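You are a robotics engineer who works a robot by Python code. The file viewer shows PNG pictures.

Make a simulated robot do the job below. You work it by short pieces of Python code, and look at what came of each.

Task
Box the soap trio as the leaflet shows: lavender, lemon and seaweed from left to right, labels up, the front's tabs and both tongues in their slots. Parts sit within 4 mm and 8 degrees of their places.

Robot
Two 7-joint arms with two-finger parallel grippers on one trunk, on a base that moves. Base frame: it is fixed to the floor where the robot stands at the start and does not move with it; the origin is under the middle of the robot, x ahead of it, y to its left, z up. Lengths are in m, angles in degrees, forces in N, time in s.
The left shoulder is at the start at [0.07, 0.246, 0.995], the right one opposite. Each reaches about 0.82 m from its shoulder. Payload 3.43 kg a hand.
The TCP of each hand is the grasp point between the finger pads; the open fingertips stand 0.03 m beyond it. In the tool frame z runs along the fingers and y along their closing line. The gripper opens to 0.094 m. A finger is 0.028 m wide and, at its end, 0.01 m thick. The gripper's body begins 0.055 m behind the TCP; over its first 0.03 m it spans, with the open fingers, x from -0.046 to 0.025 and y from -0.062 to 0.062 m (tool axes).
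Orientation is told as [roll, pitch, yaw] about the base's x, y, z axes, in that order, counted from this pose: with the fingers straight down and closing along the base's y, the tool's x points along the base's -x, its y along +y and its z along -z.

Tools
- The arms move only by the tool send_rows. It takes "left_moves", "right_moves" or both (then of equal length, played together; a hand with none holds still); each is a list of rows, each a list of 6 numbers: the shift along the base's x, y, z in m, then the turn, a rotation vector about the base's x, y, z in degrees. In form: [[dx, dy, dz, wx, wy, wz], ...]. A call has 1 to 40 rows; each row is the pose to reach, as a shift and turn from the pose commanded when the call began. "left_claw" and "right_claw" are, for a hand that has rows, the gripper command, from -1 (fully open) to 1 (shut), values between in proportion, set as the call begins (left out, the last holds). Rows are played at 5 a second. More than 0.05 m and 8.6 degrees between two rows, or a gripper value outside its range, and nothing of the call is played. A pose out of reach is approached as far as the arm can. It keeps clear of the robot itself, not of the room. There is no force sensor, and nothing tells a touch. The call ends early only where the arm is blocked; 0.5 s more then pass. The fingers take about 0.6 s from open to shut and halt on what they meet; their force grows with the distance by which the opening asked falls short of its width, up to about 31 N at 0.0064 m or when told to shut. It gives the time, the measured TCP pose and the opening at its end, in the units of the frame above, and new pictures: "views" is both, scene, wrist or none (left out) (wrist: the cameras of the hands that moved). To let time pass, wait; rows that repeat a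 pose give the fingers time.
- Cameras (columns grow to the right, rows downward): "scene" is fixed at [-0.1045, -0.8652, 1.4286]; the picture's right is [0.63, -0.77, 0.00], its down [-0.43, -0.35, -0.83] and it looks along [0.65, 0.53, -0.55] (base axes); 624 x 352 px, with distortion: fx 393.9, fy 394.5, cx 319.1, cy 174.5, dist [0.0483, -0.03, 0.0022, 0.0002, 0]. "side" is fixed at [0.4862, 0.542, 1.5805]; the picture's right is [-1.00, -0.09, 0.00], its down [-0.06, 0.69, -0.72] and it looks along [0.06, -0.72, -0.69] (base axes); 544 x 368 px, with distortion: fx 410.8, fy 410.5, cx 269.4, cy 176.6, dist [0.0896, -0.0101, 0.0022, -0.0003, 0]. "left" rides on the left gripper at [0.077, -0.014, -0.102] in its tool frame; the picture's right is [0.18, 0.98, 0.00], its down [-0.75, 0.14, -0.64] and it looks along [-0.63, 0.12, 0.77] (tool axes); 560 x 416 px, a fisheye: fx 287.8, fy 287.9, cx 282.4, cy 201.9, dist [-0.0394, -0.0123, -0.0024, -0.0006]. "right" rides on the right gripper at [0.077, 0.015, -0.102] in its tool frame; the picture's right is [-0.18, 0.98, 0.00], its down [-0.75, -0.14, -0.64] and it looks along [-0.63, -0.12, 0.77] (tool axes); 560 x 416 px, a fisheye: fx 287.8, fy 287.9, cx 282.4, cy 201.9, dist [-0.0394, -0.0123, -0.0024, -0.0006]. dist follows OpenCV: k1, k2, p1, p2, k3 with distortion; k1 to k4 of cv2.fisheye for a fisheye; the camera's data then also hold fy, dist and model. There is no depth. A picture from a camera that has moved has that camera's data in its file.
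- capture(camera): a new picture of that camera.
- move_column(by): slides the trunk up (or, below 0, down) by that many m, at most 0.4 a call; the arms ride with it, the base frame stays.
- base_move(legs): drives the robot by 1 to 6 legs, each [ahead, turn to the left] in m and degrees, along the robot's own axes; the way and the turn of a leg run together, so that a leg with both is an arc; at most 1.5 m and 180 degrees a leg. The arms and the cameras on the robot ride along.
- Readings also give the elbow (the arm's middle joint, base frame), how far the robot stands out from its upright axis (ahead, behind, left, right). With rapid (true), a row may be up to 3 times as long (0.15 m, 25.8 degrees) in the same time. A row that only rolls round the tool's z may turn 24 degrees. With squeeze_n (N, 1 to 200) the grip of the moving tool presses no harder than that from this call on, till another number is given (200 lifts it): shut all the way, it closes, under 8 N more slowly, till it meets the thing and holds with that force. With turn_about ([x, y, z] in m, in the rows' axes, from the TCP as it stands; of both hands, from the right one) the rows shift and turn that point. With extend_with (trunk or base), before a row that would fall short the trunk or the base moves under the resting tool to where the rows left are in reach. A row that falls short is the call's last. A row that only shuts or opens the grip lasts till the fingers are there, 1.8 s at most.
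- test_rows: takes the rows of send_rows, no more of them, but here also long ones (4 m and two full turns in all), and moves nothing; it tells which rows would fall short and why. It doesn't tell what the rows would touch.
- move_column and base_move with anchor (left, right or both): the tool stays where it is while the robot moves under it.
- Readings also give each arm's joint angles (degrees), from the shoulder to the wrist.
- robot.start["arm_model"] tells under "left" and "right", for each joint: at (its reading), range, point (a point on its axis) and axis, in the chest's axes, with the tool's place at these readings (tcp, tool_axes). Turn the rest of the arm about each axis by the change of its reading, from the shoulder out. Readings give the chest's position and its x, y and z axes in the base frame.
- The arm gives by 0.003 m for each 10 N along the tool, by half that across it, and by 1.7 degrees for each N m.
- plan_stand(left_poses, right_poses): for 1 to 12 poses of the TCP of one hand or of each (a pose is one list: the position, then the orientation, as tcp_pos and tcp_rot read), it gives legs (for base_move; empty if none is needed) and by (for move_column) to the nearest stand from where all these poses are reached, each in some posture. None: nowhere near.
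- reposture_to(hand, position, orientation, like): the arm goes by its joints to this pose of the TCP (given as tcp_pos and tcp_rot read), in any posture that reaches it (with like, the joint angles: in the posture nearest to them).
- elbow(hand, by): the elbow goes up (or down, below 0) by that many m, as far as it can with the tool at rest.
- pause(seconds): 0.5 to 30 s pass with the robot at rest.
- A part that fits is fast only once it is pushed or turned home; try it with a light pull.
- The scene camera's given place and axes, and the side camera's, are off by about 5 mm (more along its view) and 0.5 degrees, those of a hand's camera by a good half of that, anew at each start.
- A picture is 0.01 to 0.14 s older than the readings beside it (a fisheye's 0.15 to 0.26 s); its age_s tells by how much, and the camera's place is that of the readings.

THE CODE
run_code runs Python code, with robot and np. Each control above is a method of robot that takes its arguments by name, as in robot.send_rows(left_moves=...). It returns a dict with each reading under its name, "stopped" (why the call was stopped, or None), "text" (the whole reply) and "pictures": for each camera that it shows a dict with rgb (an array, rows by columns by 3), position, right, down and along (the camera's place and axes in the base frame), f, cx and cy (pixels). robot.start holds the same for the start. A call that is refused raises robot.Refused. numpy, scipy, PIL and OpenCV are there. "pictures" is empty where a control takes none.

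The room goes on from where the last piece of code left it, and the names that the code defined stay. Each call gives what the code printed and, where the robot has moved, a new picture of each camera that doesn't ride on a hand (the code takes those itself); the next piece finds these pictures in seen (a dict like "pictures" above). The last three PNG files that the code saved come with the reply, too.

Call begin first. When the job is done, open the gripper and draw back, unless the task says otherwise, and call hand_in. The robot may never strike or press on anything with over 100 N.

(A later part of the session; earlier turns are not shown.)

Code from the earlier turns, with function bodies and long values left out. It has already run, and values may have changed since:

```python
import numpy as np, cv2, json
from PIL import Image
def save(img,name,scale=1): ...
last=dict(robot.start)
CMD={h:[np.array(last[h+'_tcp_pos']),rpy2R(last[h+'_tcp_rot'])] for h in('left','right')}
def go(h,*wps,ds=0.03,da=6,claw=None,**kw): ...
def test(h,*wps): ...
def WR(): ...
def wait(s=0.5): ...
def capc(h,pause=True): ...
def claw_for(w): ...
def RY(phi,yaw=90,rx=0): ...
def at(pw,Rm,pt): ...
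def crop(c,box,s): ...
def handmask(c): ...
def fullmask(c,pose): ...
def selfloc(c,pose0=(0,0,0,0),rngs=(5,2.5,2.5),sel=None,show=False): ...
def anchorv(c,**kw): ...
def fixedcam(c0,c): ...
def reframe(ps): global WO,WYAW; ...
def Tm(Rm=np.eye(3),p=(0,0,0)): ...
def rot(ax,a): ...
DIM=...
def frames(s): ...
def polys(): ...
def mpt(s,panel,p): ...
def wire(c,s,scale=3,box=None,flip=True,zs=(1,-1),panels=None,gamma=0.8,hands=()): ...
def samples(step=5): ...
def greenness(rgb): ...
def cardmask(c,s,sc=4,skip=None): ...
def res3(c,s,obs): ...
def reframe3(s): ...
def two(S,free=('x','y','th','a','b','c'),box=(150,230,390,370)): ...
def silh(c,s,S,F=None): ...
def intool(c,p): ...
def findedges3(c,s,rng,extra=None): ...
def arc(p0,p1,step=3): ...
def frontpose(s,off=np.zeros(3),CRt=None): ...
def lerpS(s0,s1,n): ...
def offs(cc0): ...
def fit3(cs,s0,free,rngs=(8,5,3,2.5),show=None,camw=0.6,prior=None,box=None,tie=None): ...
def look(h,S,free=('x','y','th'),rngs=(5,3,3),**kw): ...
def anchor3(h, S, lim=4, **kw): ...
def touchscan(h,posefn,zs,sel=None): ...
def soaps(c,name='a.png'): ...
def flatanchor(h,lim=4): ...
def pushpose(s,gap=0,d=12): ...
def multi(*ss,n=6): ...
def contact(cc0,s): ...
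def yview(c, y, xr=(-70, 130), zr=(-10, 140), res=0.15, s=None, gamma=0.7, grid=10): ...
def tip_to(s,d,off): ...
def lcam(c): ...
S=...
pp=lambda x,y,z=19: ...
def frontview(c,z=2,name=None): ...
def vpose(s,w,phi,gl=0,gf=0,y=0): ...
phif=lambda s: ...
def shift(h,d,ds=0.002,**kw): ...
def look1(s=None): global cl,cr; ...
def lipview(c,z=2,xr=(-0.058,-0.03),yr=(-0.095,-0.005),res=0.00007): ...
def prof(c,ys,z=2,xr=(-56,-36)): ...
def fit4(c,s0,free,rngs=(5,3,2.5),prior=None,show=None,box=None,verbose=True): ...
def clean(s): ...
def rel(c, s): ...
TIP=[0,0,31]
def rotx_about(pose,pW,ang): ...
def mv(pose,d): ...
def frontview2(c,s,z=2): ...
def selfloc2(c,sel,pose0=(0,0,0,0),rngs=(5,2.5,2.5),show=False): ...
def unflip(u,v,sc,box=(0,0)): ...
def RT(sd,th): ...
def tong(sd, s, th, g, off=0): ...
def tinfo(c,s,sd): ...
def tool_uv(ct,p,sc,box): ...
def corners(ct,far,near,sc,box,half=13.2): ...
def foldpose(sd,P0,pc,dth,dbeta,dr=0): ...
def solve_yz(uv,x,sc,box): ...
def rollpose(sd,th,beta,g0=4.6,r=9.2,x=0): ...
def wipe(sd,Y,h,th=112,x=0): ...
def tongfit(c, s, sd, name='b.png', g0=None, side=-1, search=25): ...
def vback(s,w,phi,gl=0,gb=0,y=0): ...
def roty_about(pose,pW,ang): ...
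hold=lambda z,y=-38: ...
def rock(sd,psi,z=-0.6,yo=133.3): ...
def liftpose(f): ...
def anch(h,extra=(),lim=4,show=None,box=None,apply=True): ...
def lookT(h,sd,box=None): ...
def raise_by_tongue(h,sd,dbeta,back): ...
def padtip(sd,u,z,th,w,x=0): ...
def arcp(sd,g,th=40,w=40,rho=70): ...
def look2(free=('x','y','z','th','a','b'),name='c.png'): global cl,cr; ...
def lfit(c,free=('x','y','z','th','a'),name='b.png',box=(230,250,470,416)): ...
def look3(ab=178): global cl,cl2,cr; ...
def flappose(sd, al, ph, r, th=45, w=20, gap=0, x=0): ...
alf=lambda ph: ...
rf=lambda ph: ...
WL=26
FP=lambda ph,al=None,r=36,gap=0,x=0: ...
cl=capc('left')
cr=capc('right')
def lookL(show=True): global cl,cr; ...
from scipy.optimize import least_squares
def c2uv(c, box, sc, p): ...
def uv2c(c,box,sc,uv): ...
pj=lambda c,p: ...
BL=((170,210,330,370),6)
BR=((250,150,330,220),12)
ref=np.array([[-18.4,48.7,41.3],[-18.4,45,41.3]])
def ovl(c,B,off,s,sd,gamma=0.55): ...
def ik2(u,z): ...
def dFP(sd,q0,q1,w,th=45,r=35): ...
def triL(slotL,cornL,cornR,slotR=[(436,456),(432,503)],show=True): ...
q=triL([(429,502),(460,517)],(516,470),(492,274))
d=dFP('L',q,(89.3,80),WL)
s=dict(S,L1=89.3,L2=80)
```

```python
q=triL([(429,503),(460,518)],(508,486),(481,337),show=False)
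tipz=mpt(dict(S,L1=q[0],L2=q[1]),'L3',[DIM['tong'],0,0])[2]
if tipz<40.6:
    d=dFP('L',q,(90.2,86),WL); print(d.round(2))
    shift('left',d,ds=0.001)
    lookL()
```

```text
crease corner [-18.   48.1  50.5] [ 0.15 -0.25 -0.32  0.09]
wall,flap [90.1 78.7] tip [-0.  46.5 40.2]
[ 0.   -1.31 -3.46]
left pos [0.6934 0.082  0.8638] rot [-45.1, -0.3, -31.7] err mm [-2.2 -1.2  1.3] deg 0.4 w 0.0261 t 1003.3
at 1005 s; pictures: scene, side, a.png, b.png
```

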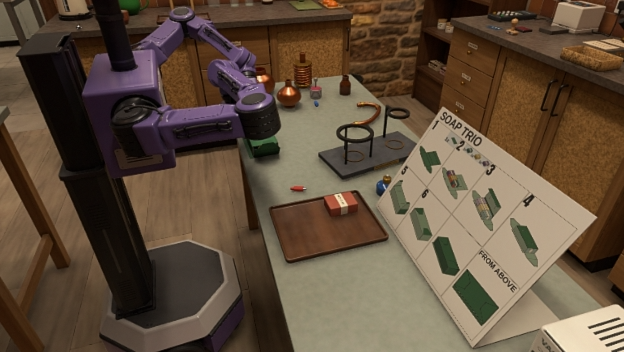

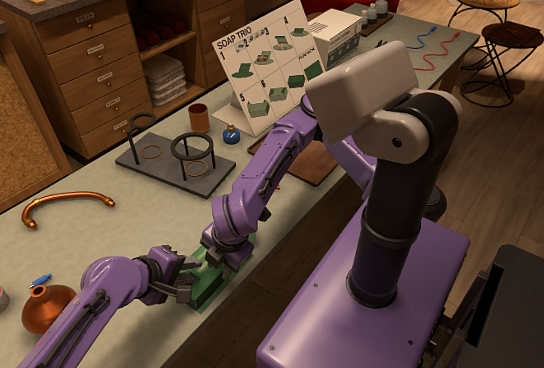

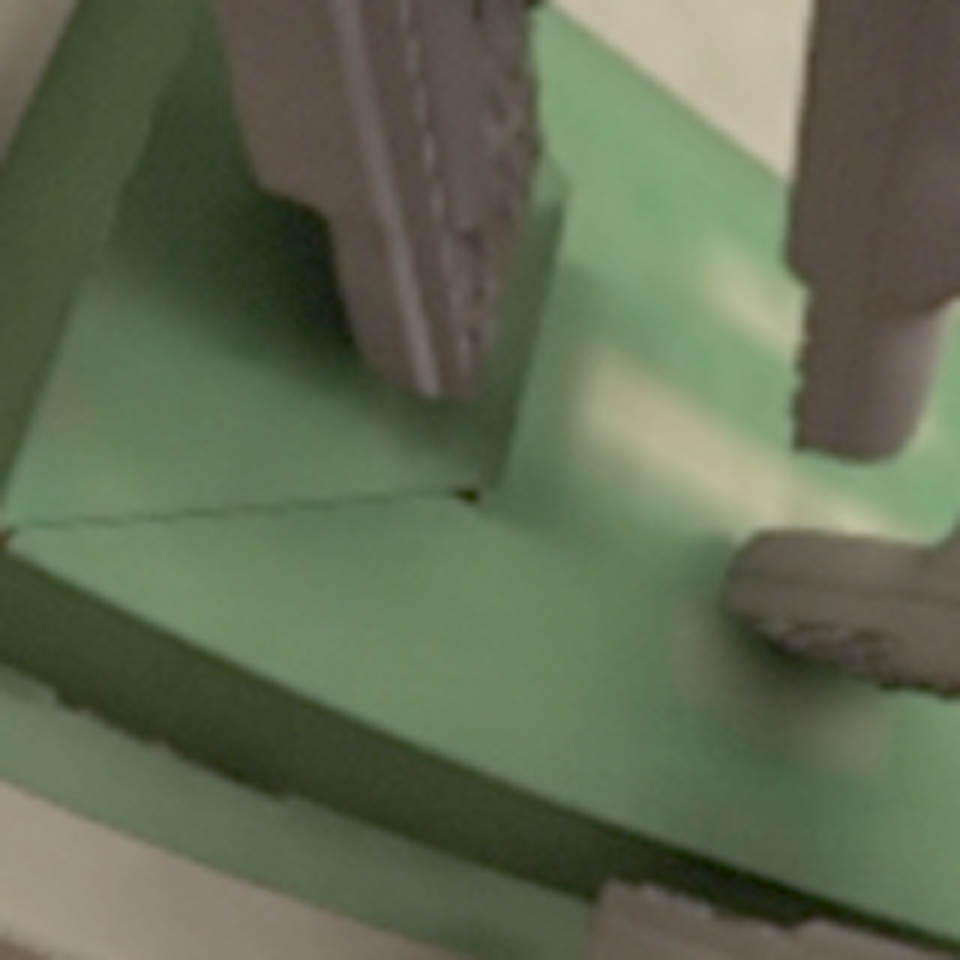

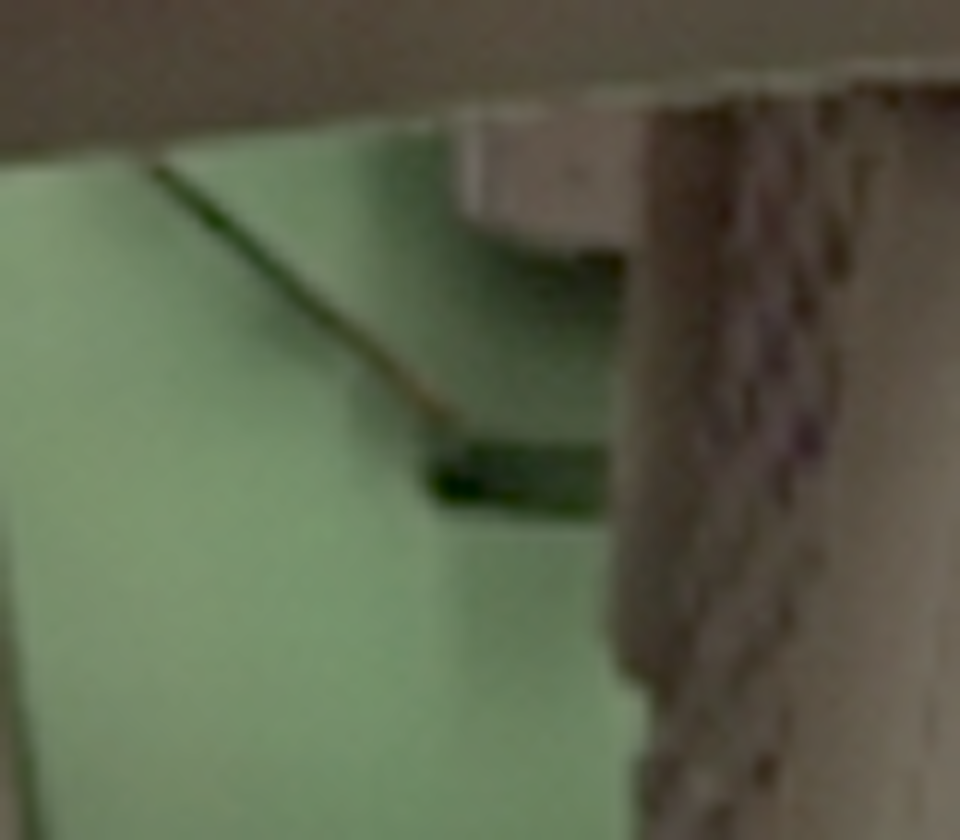

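```python
q=triL([(449,495),(479,508)],(499,489),(463,432),show=False)
shift('left',[0,-0.2,-2.0],ds=0.001)
lookL(); ia=np.array(Image.open('b.png'))
shift('left',[0,0,-1.6],ds=0.001)
lookL(); save(np.hstack([ia[:,200:800],np.array(Image.open('b.png'))[:,200:800]]),'b.png')
```

```text
crease corner [-17.6  47.   44.8] [ 0.09 -0.15 -0.19  0.05]
wall,flap [90.6 86.1] tip [-0.  46.7 34.3]
left pos [0.6934 0.0812 0.8612] rot [-45.1, -0.2, -31.7] err mm [-2.1 -1.8  0.7] deg 0.4 w 0.0256 t 1005.2
left pos [0.6933 0.0812 0.8609] rot [-45.1, -0.2, -31.7] err mm [-2.2 -1.8  2. ] deg 0.4 w 0.0256 t 1006.8
at 1008 s; pictures: scene, side, a.png, b.png
```

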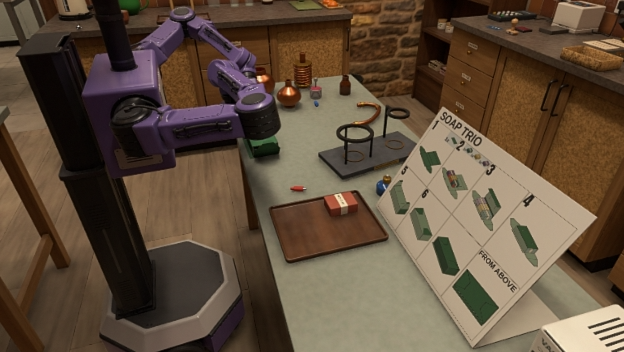

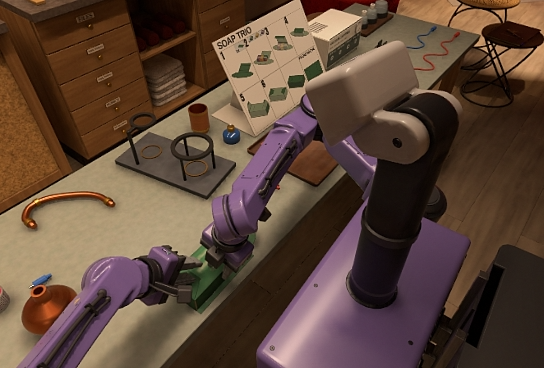

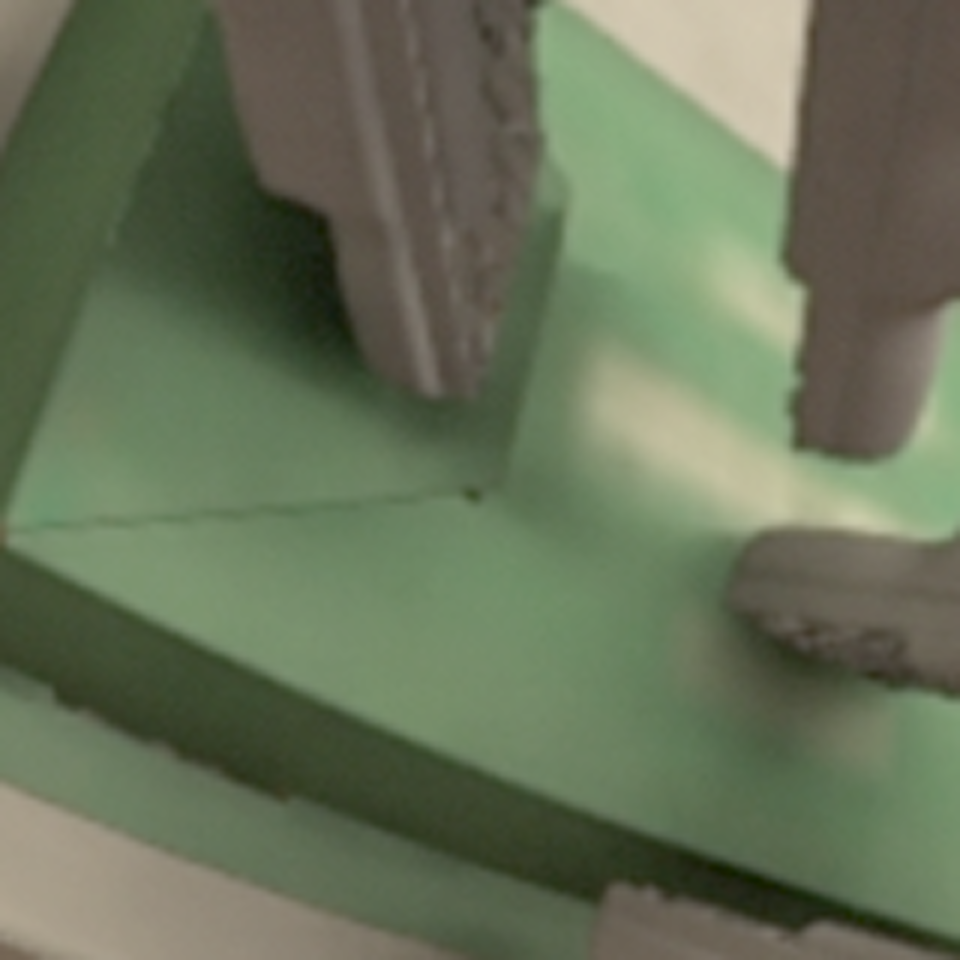

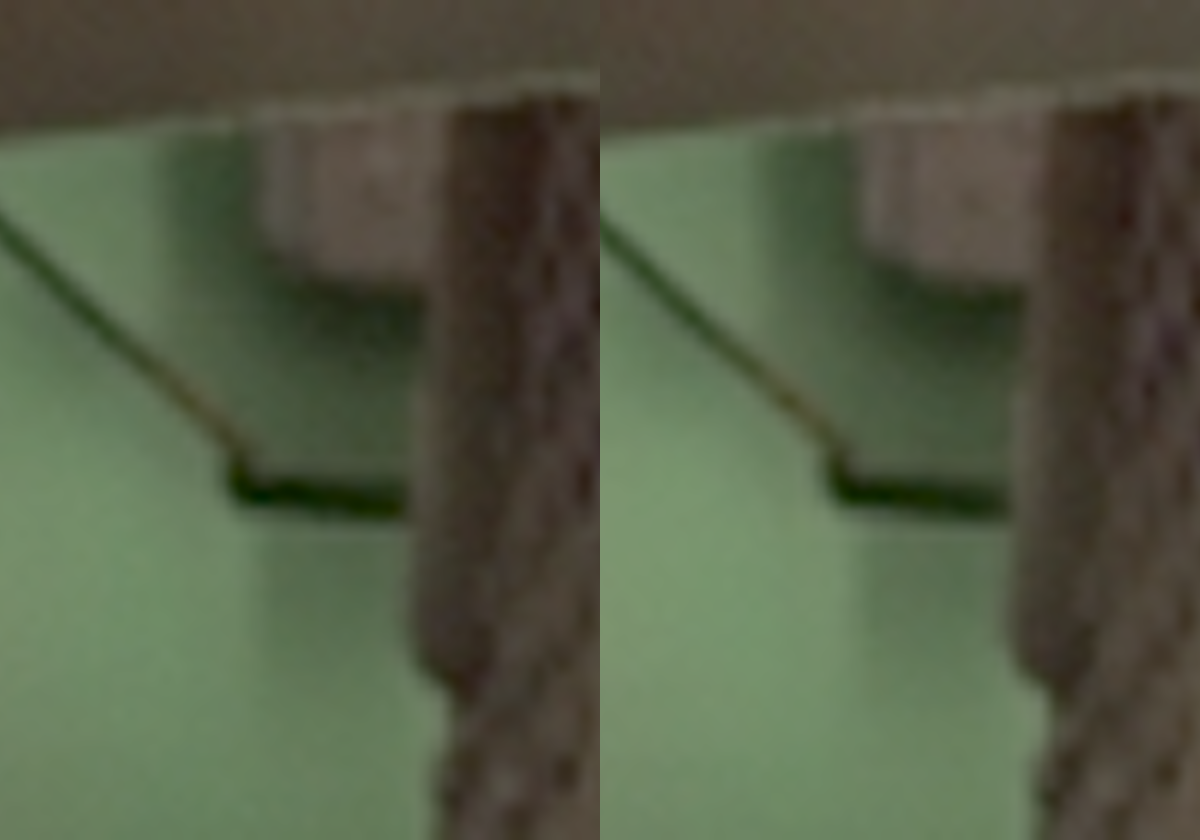

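```python
ia=np.array(Image.open('b.png'))[:,600:]
shift('left',[0,0,2.5],ds=0.0008)
shift('left',[0,0,4.5],ds=0.0015)
wait(2)
lookL(); save(np.hstack([ia,np.array(Image.open('b.png'))[:,200:800]]),'b.png')
```

```text
left pos [0.6936 0.0827 0.8623] rot [-45.1, -0.1, -31.6] err mm [-1.9 -0.3  0.9] deg 0.2 w 0.0261 t 1008.9
left pos [0.6942 0.0813 0.8664] rot [-45.1, -0.2, -31.6] err mm [-1.3 -1.7  0.5] deg 0.3 w 0.0261 t 1009.7
at 1013 s; pictures: scene, side, a.png, b.png
```

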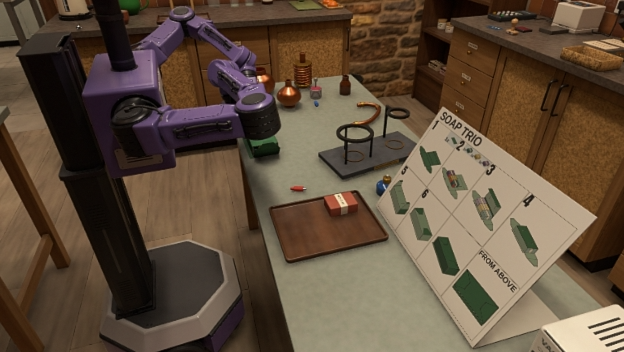

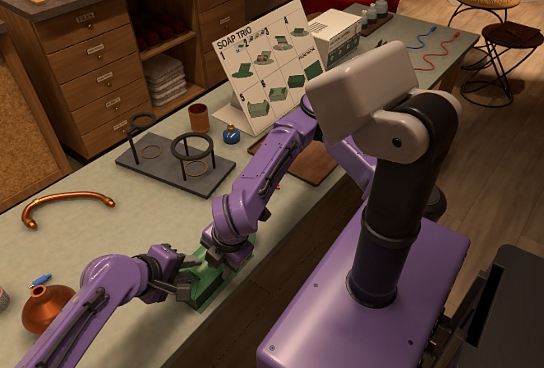

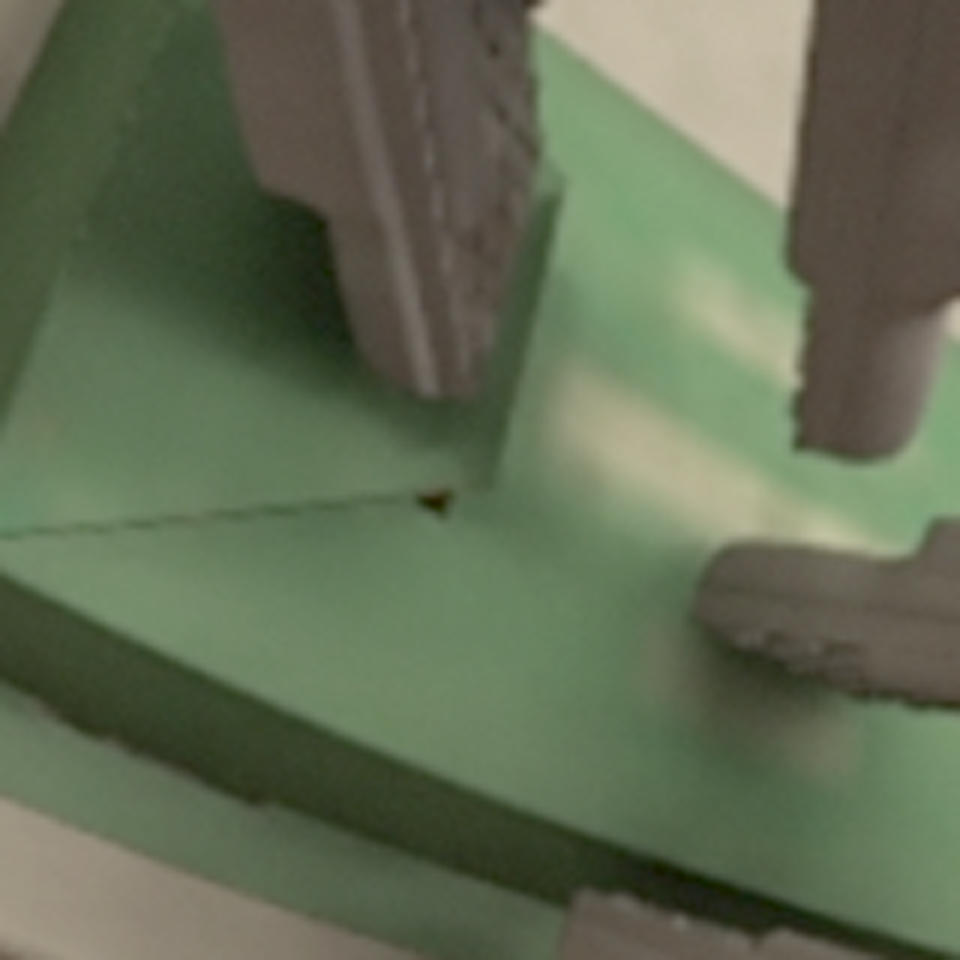

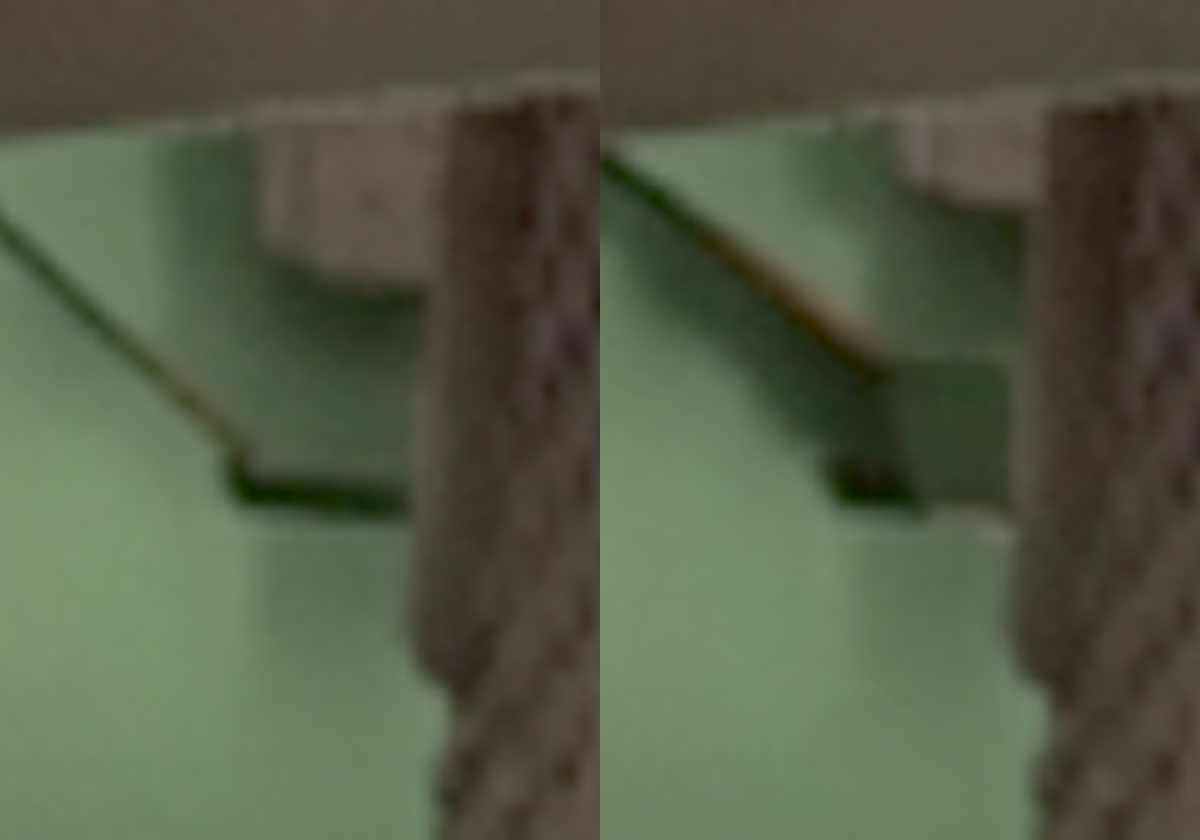

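```python
q=triL([(416,503),(446,518)],(492,487),(487,358),show=False)
shift('left',[0,0,-3.0],ds=0.001)
lookL(); ia=np.array(Image.open('b.png'))[:,200:800]
print(last['left_tcp_pos'])
shift('left',[0,0,-3.0],ds=0.001)
lookL(); save(np.hstack([ia,np.array(Image.open('b.png'))[:,200:800]]),'b.png')
```

```text
crease corner [-17.6  47.6  49.5] [ 0.06 -0.1  -0.13  0.04]
wall,flap [90.5 79.6] tip [-0.  46.2 39.1]
left pos [0.6932 0.0809 0.8643] rot [-45.1, -0.2, -31.6] err mm [-2.3 -2.1  1.4] deg 0.3 w 0.0257 t 1013.5
[0.6931, 0.0798, 0.8639]
left pos [0.6931 0.0802 0.8613] rot [-45.2, -0.1, -31.7] err mm [-2.4 -2.8  1.4] deg 0.4 w 0.0254 t 1015.6
at 1017 s; pictures: scene, side, a.png, b.png
```

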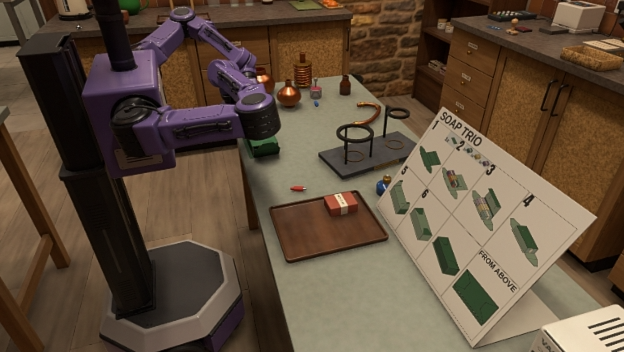

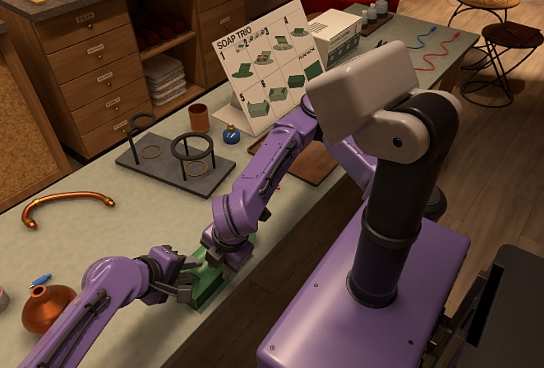

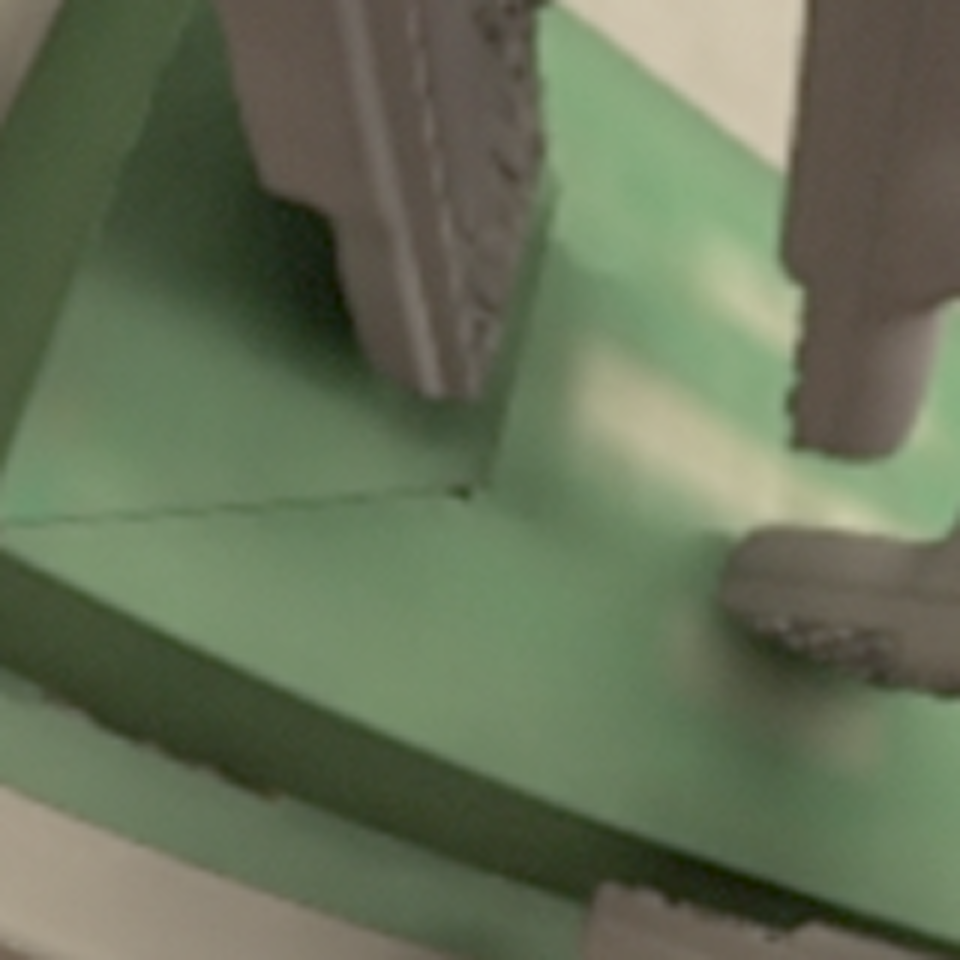

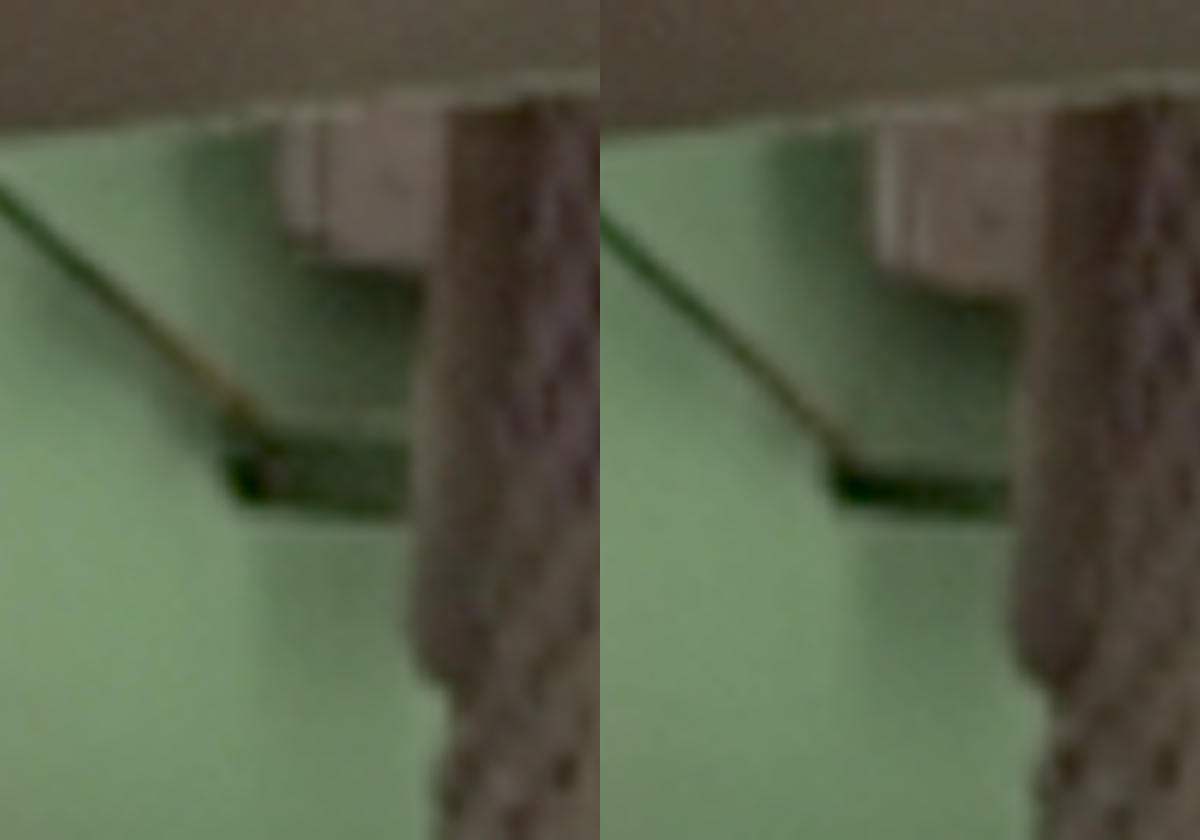

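```python
def rview():
    global cr
    cr=capc('right'); return crop(dict(cr,rgb=(255*(cr['rgb']/255.)**0.55).astype(np.uint8)),(270,155,305,205),10)
ims=[]
shift('left',[0,1.2,-2.2],ds=0.001); ims.append(rview())
shift('left',[0,1.5,2.4],ds=0.001); ims.append(rview())
shift('left',[0,2.0,1.6],ds=0.0008); ims.append(rview())
shift('left',[0,2.0,2.0],ds=0.0008); ims.append(rview())
lookL(); save(np.hstack(ims),'b.png')
```

```text
left pos [0.6944 0.0805 0.8607] rot [-45.3, -0.3, -31.6] err mm [-1.7 -3.5  3. ] deg 0.5 w 0.0253 t 1017.5
left pos [0.695  0.0832 0.8603] rot [-45.1, -0.1, -31.7] err mm [-1.9 -2.1  0.2] deg 0.3 w 0.0256 t 1018.9
left pos [0.696  0.0849 0.8625] rot [-45.0, -0.2, -31.8] err mm [-1.9 -2.1  0.8] deg 0.4 w 0.026 t 1020.3
left pos [0.6969 0.0878 0.8643] rot [-45.0, -0.2, -31.8] err mm [-2.1 -0.9  0.6] deg 0.4 w 0.026 t 1021.9
at 1023 s; pictures: scene, side, a.png, b.png
```

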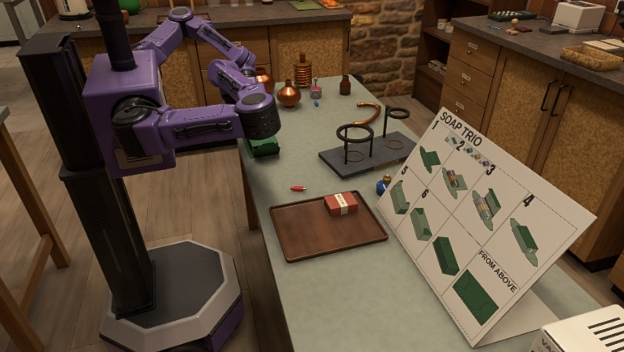

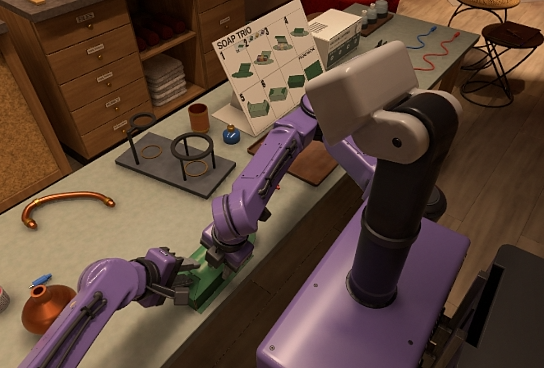

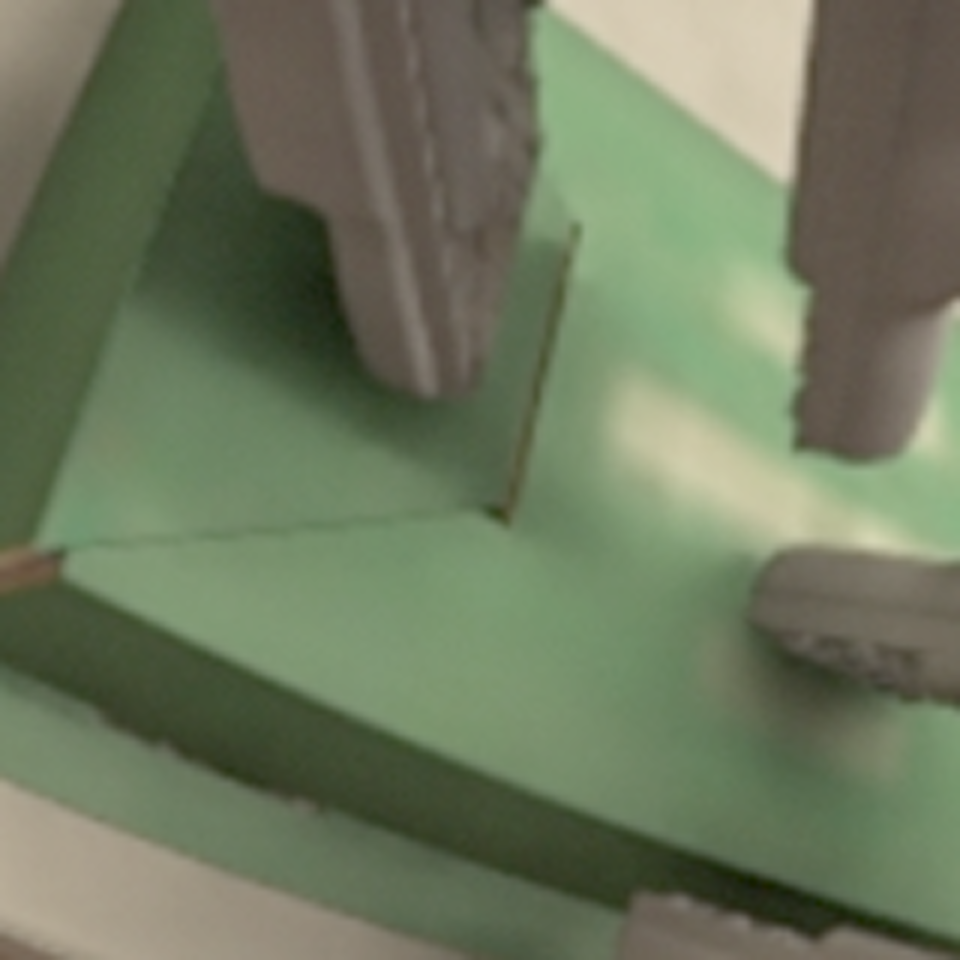

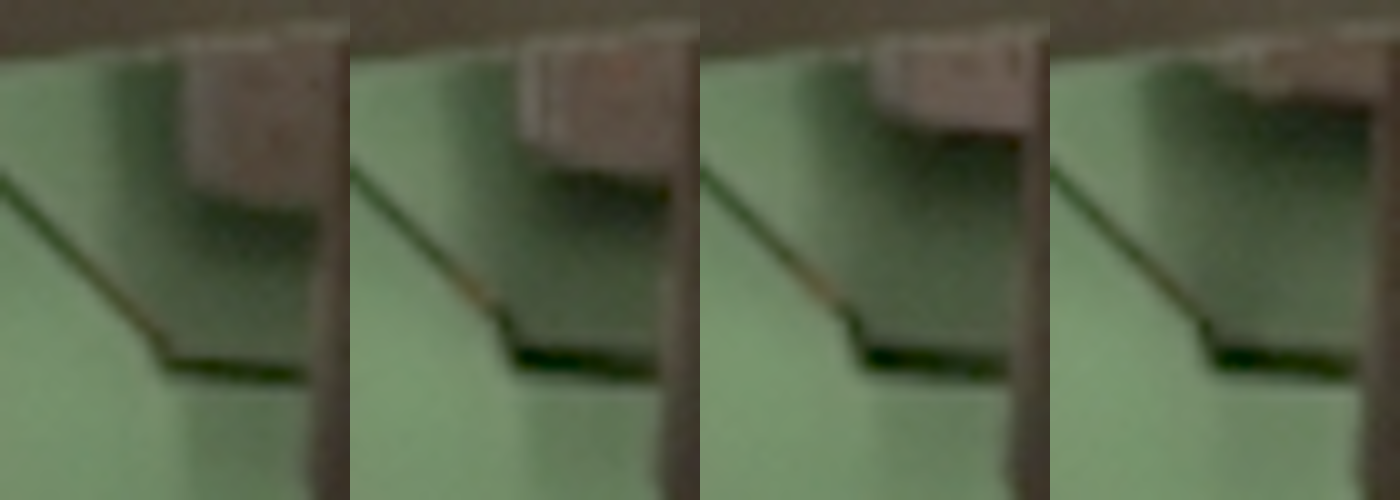

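```python
shift('left',[0,3,6],ds=0.002)
def avg(h,n=3):
    cs=[capc(h)]+[capc(h,False) for _ in range(n-1)]
    return dict(cs[0],rgb=np.mean([c['rgb'] for c in cs],0).astype(np.float32))
def gam(c,g=0.55): return dict(c,rgb=np.clip(255*(c['rgb']/255.)**g,0,255).astype(np.uint8))
A=[avg('right')]; Bq=[avg('left')]
for i in range(2):
    wait(30); A.append(avg('right')); Bq.append(avg('left'))
save(np.hstack([crop(gam(c),(262,155,305,205),10) for c in A]),'a.png')
save(np.hstack([crop(gam(c),(160,240,270,320),4) for c in Bq]),'b.png')
for c in A:
    g=c['rgb'][::-1,::-1,1]; print((g[184:197,290:299].mean(1)/g[196:200,290:299].mean()).round(2))
```

```text
left pos [0.6989 0.0892 0.8699] rot [-45.0, -0.2, -31.8] err mm [-1.6 -2.1  0.2] deg 0.4 w 0.026 t 1024.5
[0.57 0.56 0.57 0.58 0.55 0.39 0.17 0.12 0.3  0.65 1.   1.02 1.01]
[0.56 0.56 0.56 0.57 0.52 0.36 0.15 0.13 0.32 0.65 1.   1.01 1.01]
[0.57 0.57 0.57 0.58 0.5  0.33 0.13 0.13 0.31 0.65 1.   1.01 1.  ]
at 1088 s; pictures: scene, side, a.png, b.png
```

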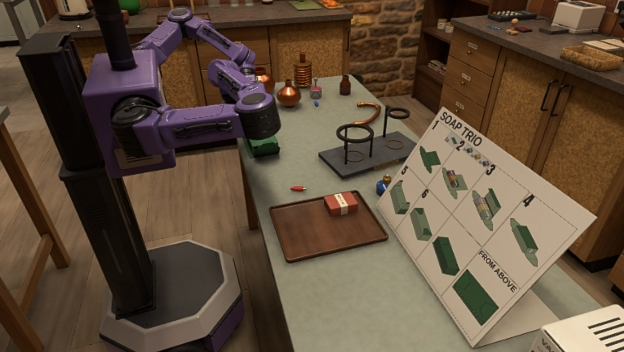

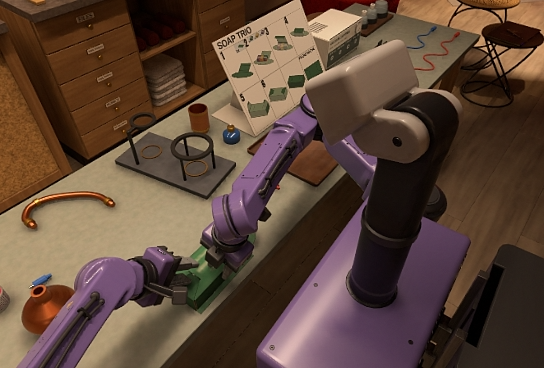

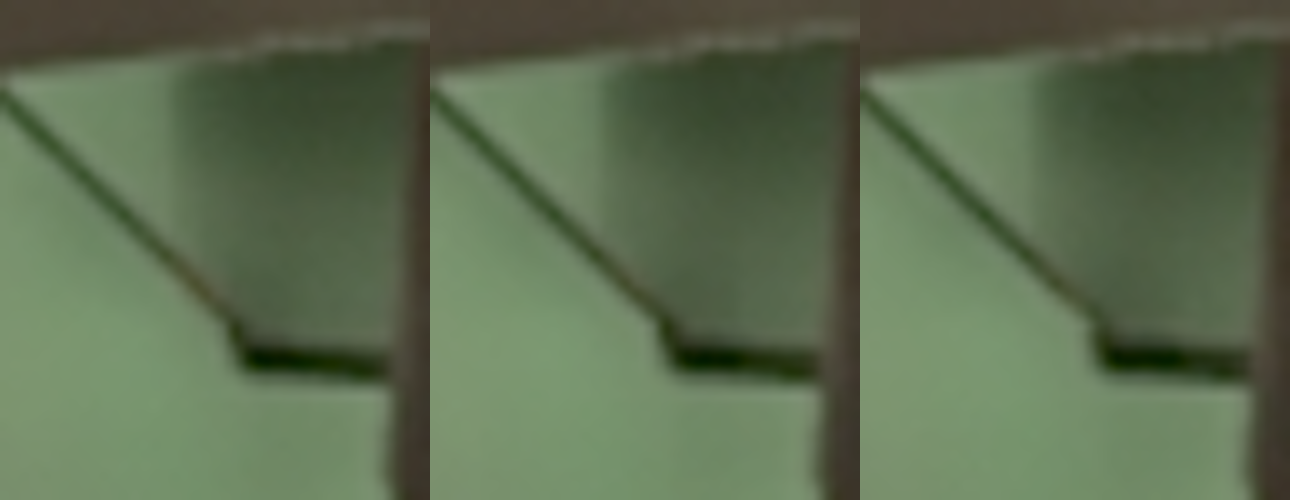

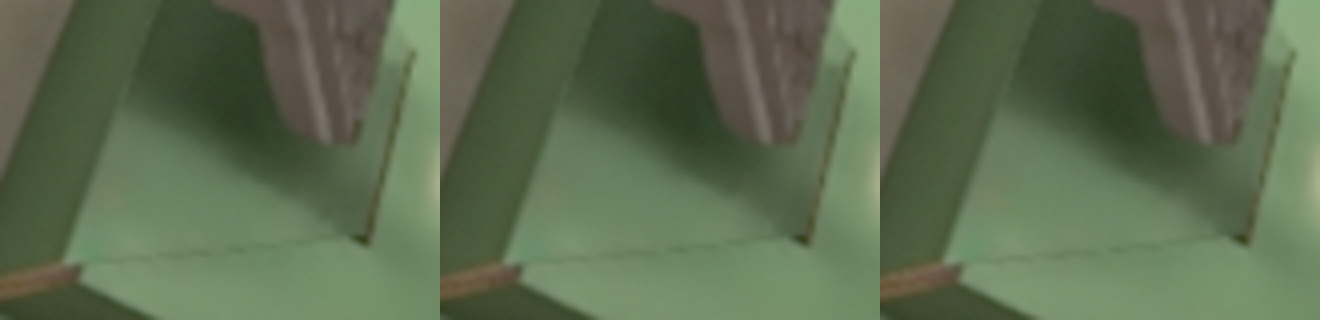

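```python
S.update(L1=89.7,L2=90.3)
cr=capc('right'); i0=lipview(cr)
shift('right',[-0.5,0,2.5],ds=0.001)
shift('right',[-2,0,4],ds=0.002)
cr=capc('right'); i1=lipview(cr)
shift('right',[-2,0,35],ds=0.008)
p1=at([-20,-100,150],RY(0,yaw=45),TIP); p2=padtip('R',165,105,55,26)
test('right',p1,p2)
go('right',p1,p2,ds=0.02,da=7,claw=claw_for(0.026))
save(np.vstack([i0,i1]),'a.png')
cr=capc('right'); s=fit4(cr,S,['x','y','z','th','a','R1','R2'],show='b.png',box=(60,200,380,416))
cl=capc('left'); s2=fit4(cl,S,['x','y','z','th','a','R1'],show='c.png',box=(120,180,460,416))
```

```text
right pos [0.6267 0.044  0.8466] rot [-15.2, -0.1, 58.9] err mm [-0.6 -1.6 -0.8] deg 0.4 w 0.03 t 1089.0
right pos [0.6252 0.0464 0.8506] rot [-15.2, -0.1, 58.8] err mm [-0.4 -0.3 -0.8] deg 0.3 w 0.03 t 1089.9
right pos [0.621  0.0477 0.8858] rot [-15.2, -0.1, 58.8] err mm [-2.9 -0.  -0.6] deg 0.3 w 0.03 t 1091.8
every row is in reach
right pos [ 0.5699 -0.1226  0.9152] rot [35.0, -0.2, -31.5] err mm [-0.8 -1.1 -1.8] deg 0.2 w 0.0259 t 1095.5
{'x': (-0.5, 0.1), 'y': (-0.6, 0.3), 'z': (0.3, 0.2), 'th': (0.2, 0.1), 'a': (88.0, 0.2), 'R1': (57.7, 0.4), 'R2': (-3.3, 0.8)} n 215 med 0.37
{'x': (-1.1, 0.1), 'y': (0.6, 0.1), 'z': (0.1, 0.2), 'th': (0.0, 0.0), 'a': (89.9, 0.3), 'R1': (55.3, 0.5)} n 158 med 0.21
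at 1096 s; pictures: scene, side, a.png, b.png, c.png
```

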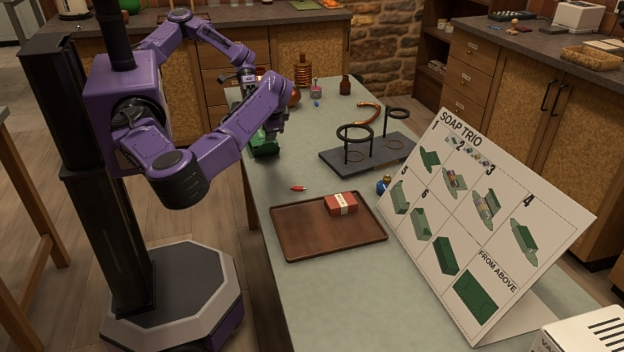

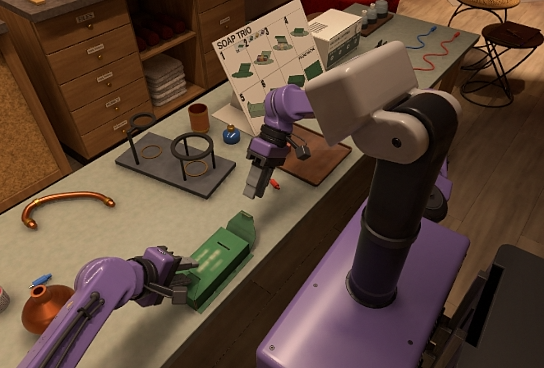

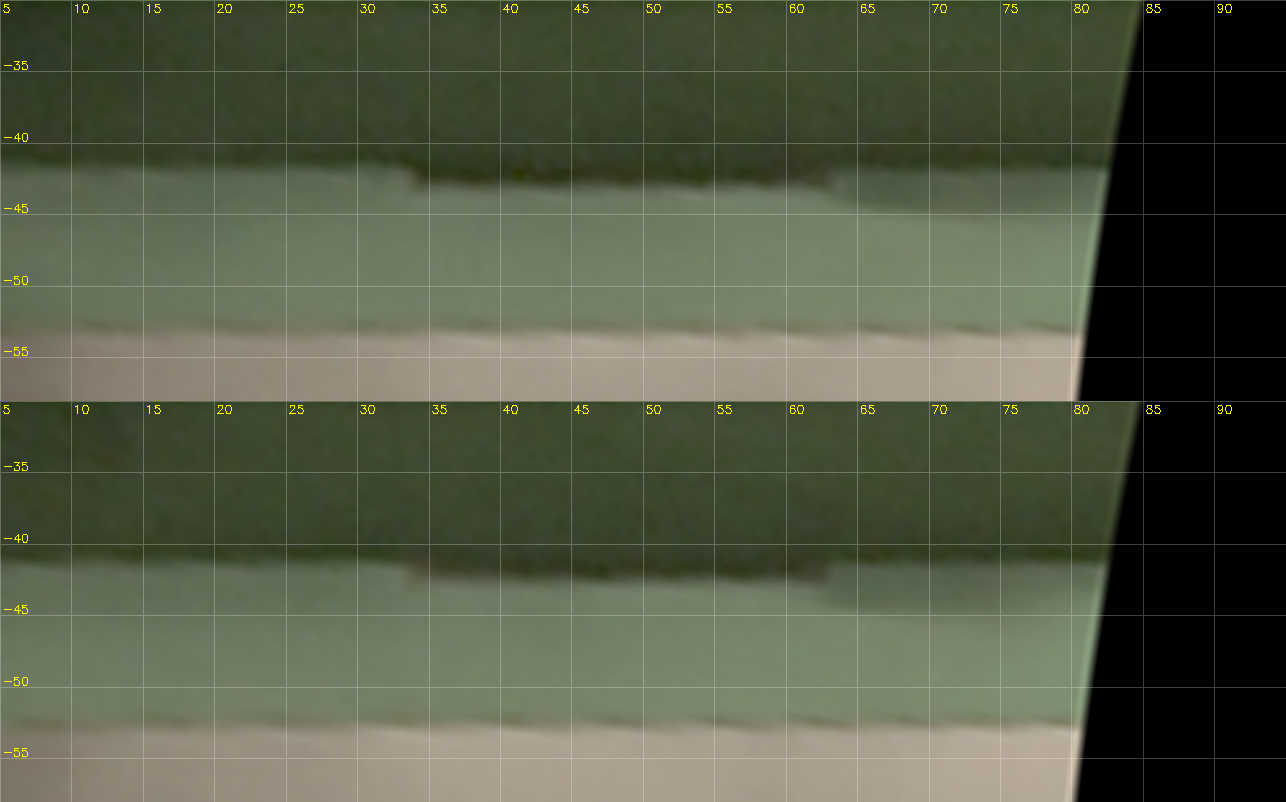

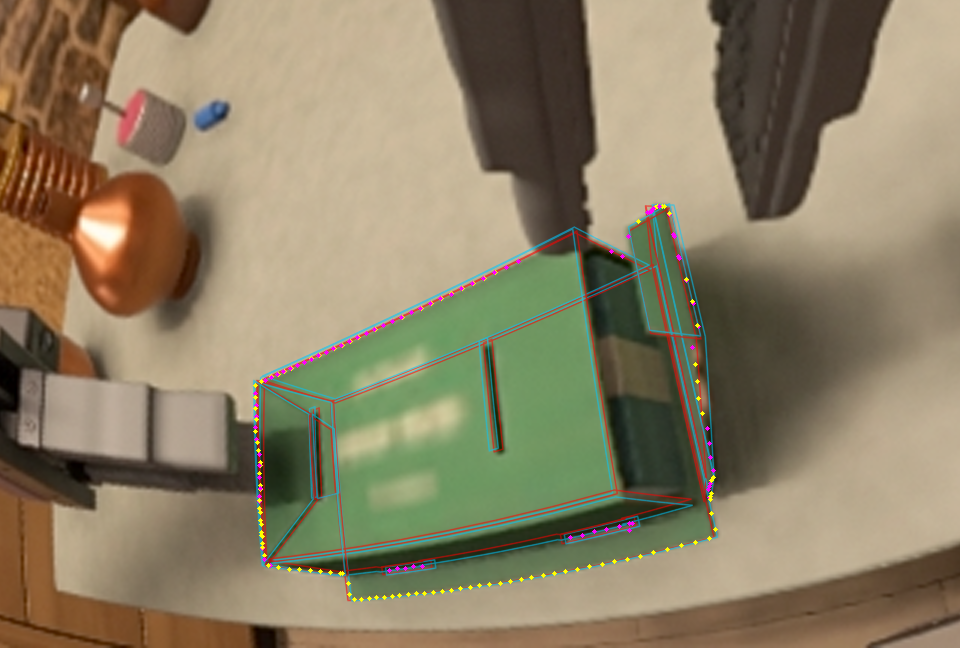

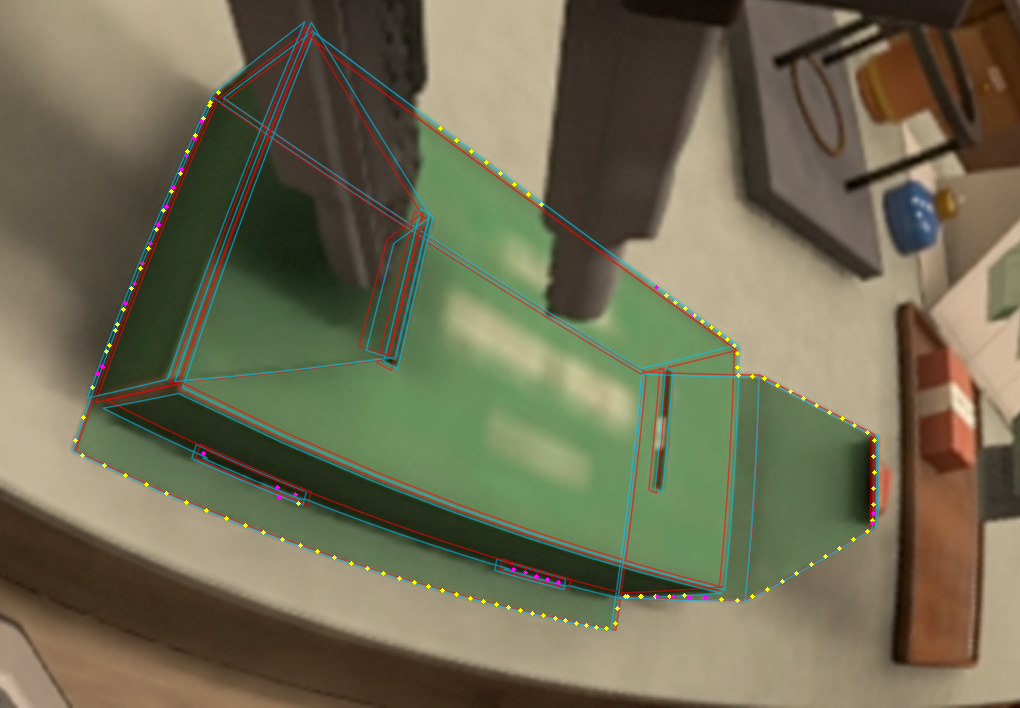

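```python
S.update(R1=55,R2=1,a=89.8,b=90.2)
holdL=lambda z,y=20,x=-8: at([x,y,z],RT('L',60),TIP)
go('left',mv(CMD['left'],[0,0,12]),holdL(66),ds=0.01,claw=1)
go('left',holdL(53),ds=0.005)
c,s=anch('left',show='a.png',box=(120,180,460,416),apply=False)
FPR=lambda ph,al=None,r=36,gap=0,x=0: flappose('R',alf(ph) if al is None else al,ph,r,45,26,gap,x)
preR=FPR(57,gap=5); preR0=mv(preR,[0,-20,20])
go('right',mv(CMD['right'],[0,-12,0]),preR0,ds=0.008)
c2,s2=anch('right',extra=['R1'],show='b.png',box=(80,160,400,416),apply=False); tinfo(c2,s2,'R')
test('right',preR,*[FPR(p) for p in np.arange(60,181,15)])
```

```text
left pos [0.6689 0.0588 0.8724] rot [-30.3, -0.1, -31.7] err mm [-3.1 -1.1  0.4] deg 0.4 w 0.0 t 1098.2
left pos [0.669  0.0588 0.8592] rot [-30.3, -0.1, -31.8] err mm [-3.  -1.1  0.2] deg 0.5 w 0.0 t 1099.4
{'x': (-1.2, 0.1), 'y': (1.4, 0.1), 'z': (0.2, 0.1), 'th': (-0.0, 0.0)} n 150 med 0.43
anchor shift [-0.9  -2.77  0.65] read-cmd [-1.7 -2.8 -0.1]
right pos [ 0.5725 -0.1213  0.8929] rot [44.7, 0.0, -31.4] err mm [ 1.2 -0.9  1.5] deg 0.3 w 0.0259 t 1101.5
{'x': (0.3, 0.1), 'y': (-1.3, 0.2), 'z': (-0.5, 0.2), 'th': (0.1, 0.0), 'R1': (56.8, 0.3)} n 168 med 0.23
anchor shift [ 0.86 -0.28  0.06] read-cmd [ 1.3 -0.1  1.1]
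crease in tool [ 1.  -2.5 56. ]
tip in tool [ 1.   7.4 59.3]
every row is in reach
at 1102 s; pictures: scene, side, a.png, b.png
```

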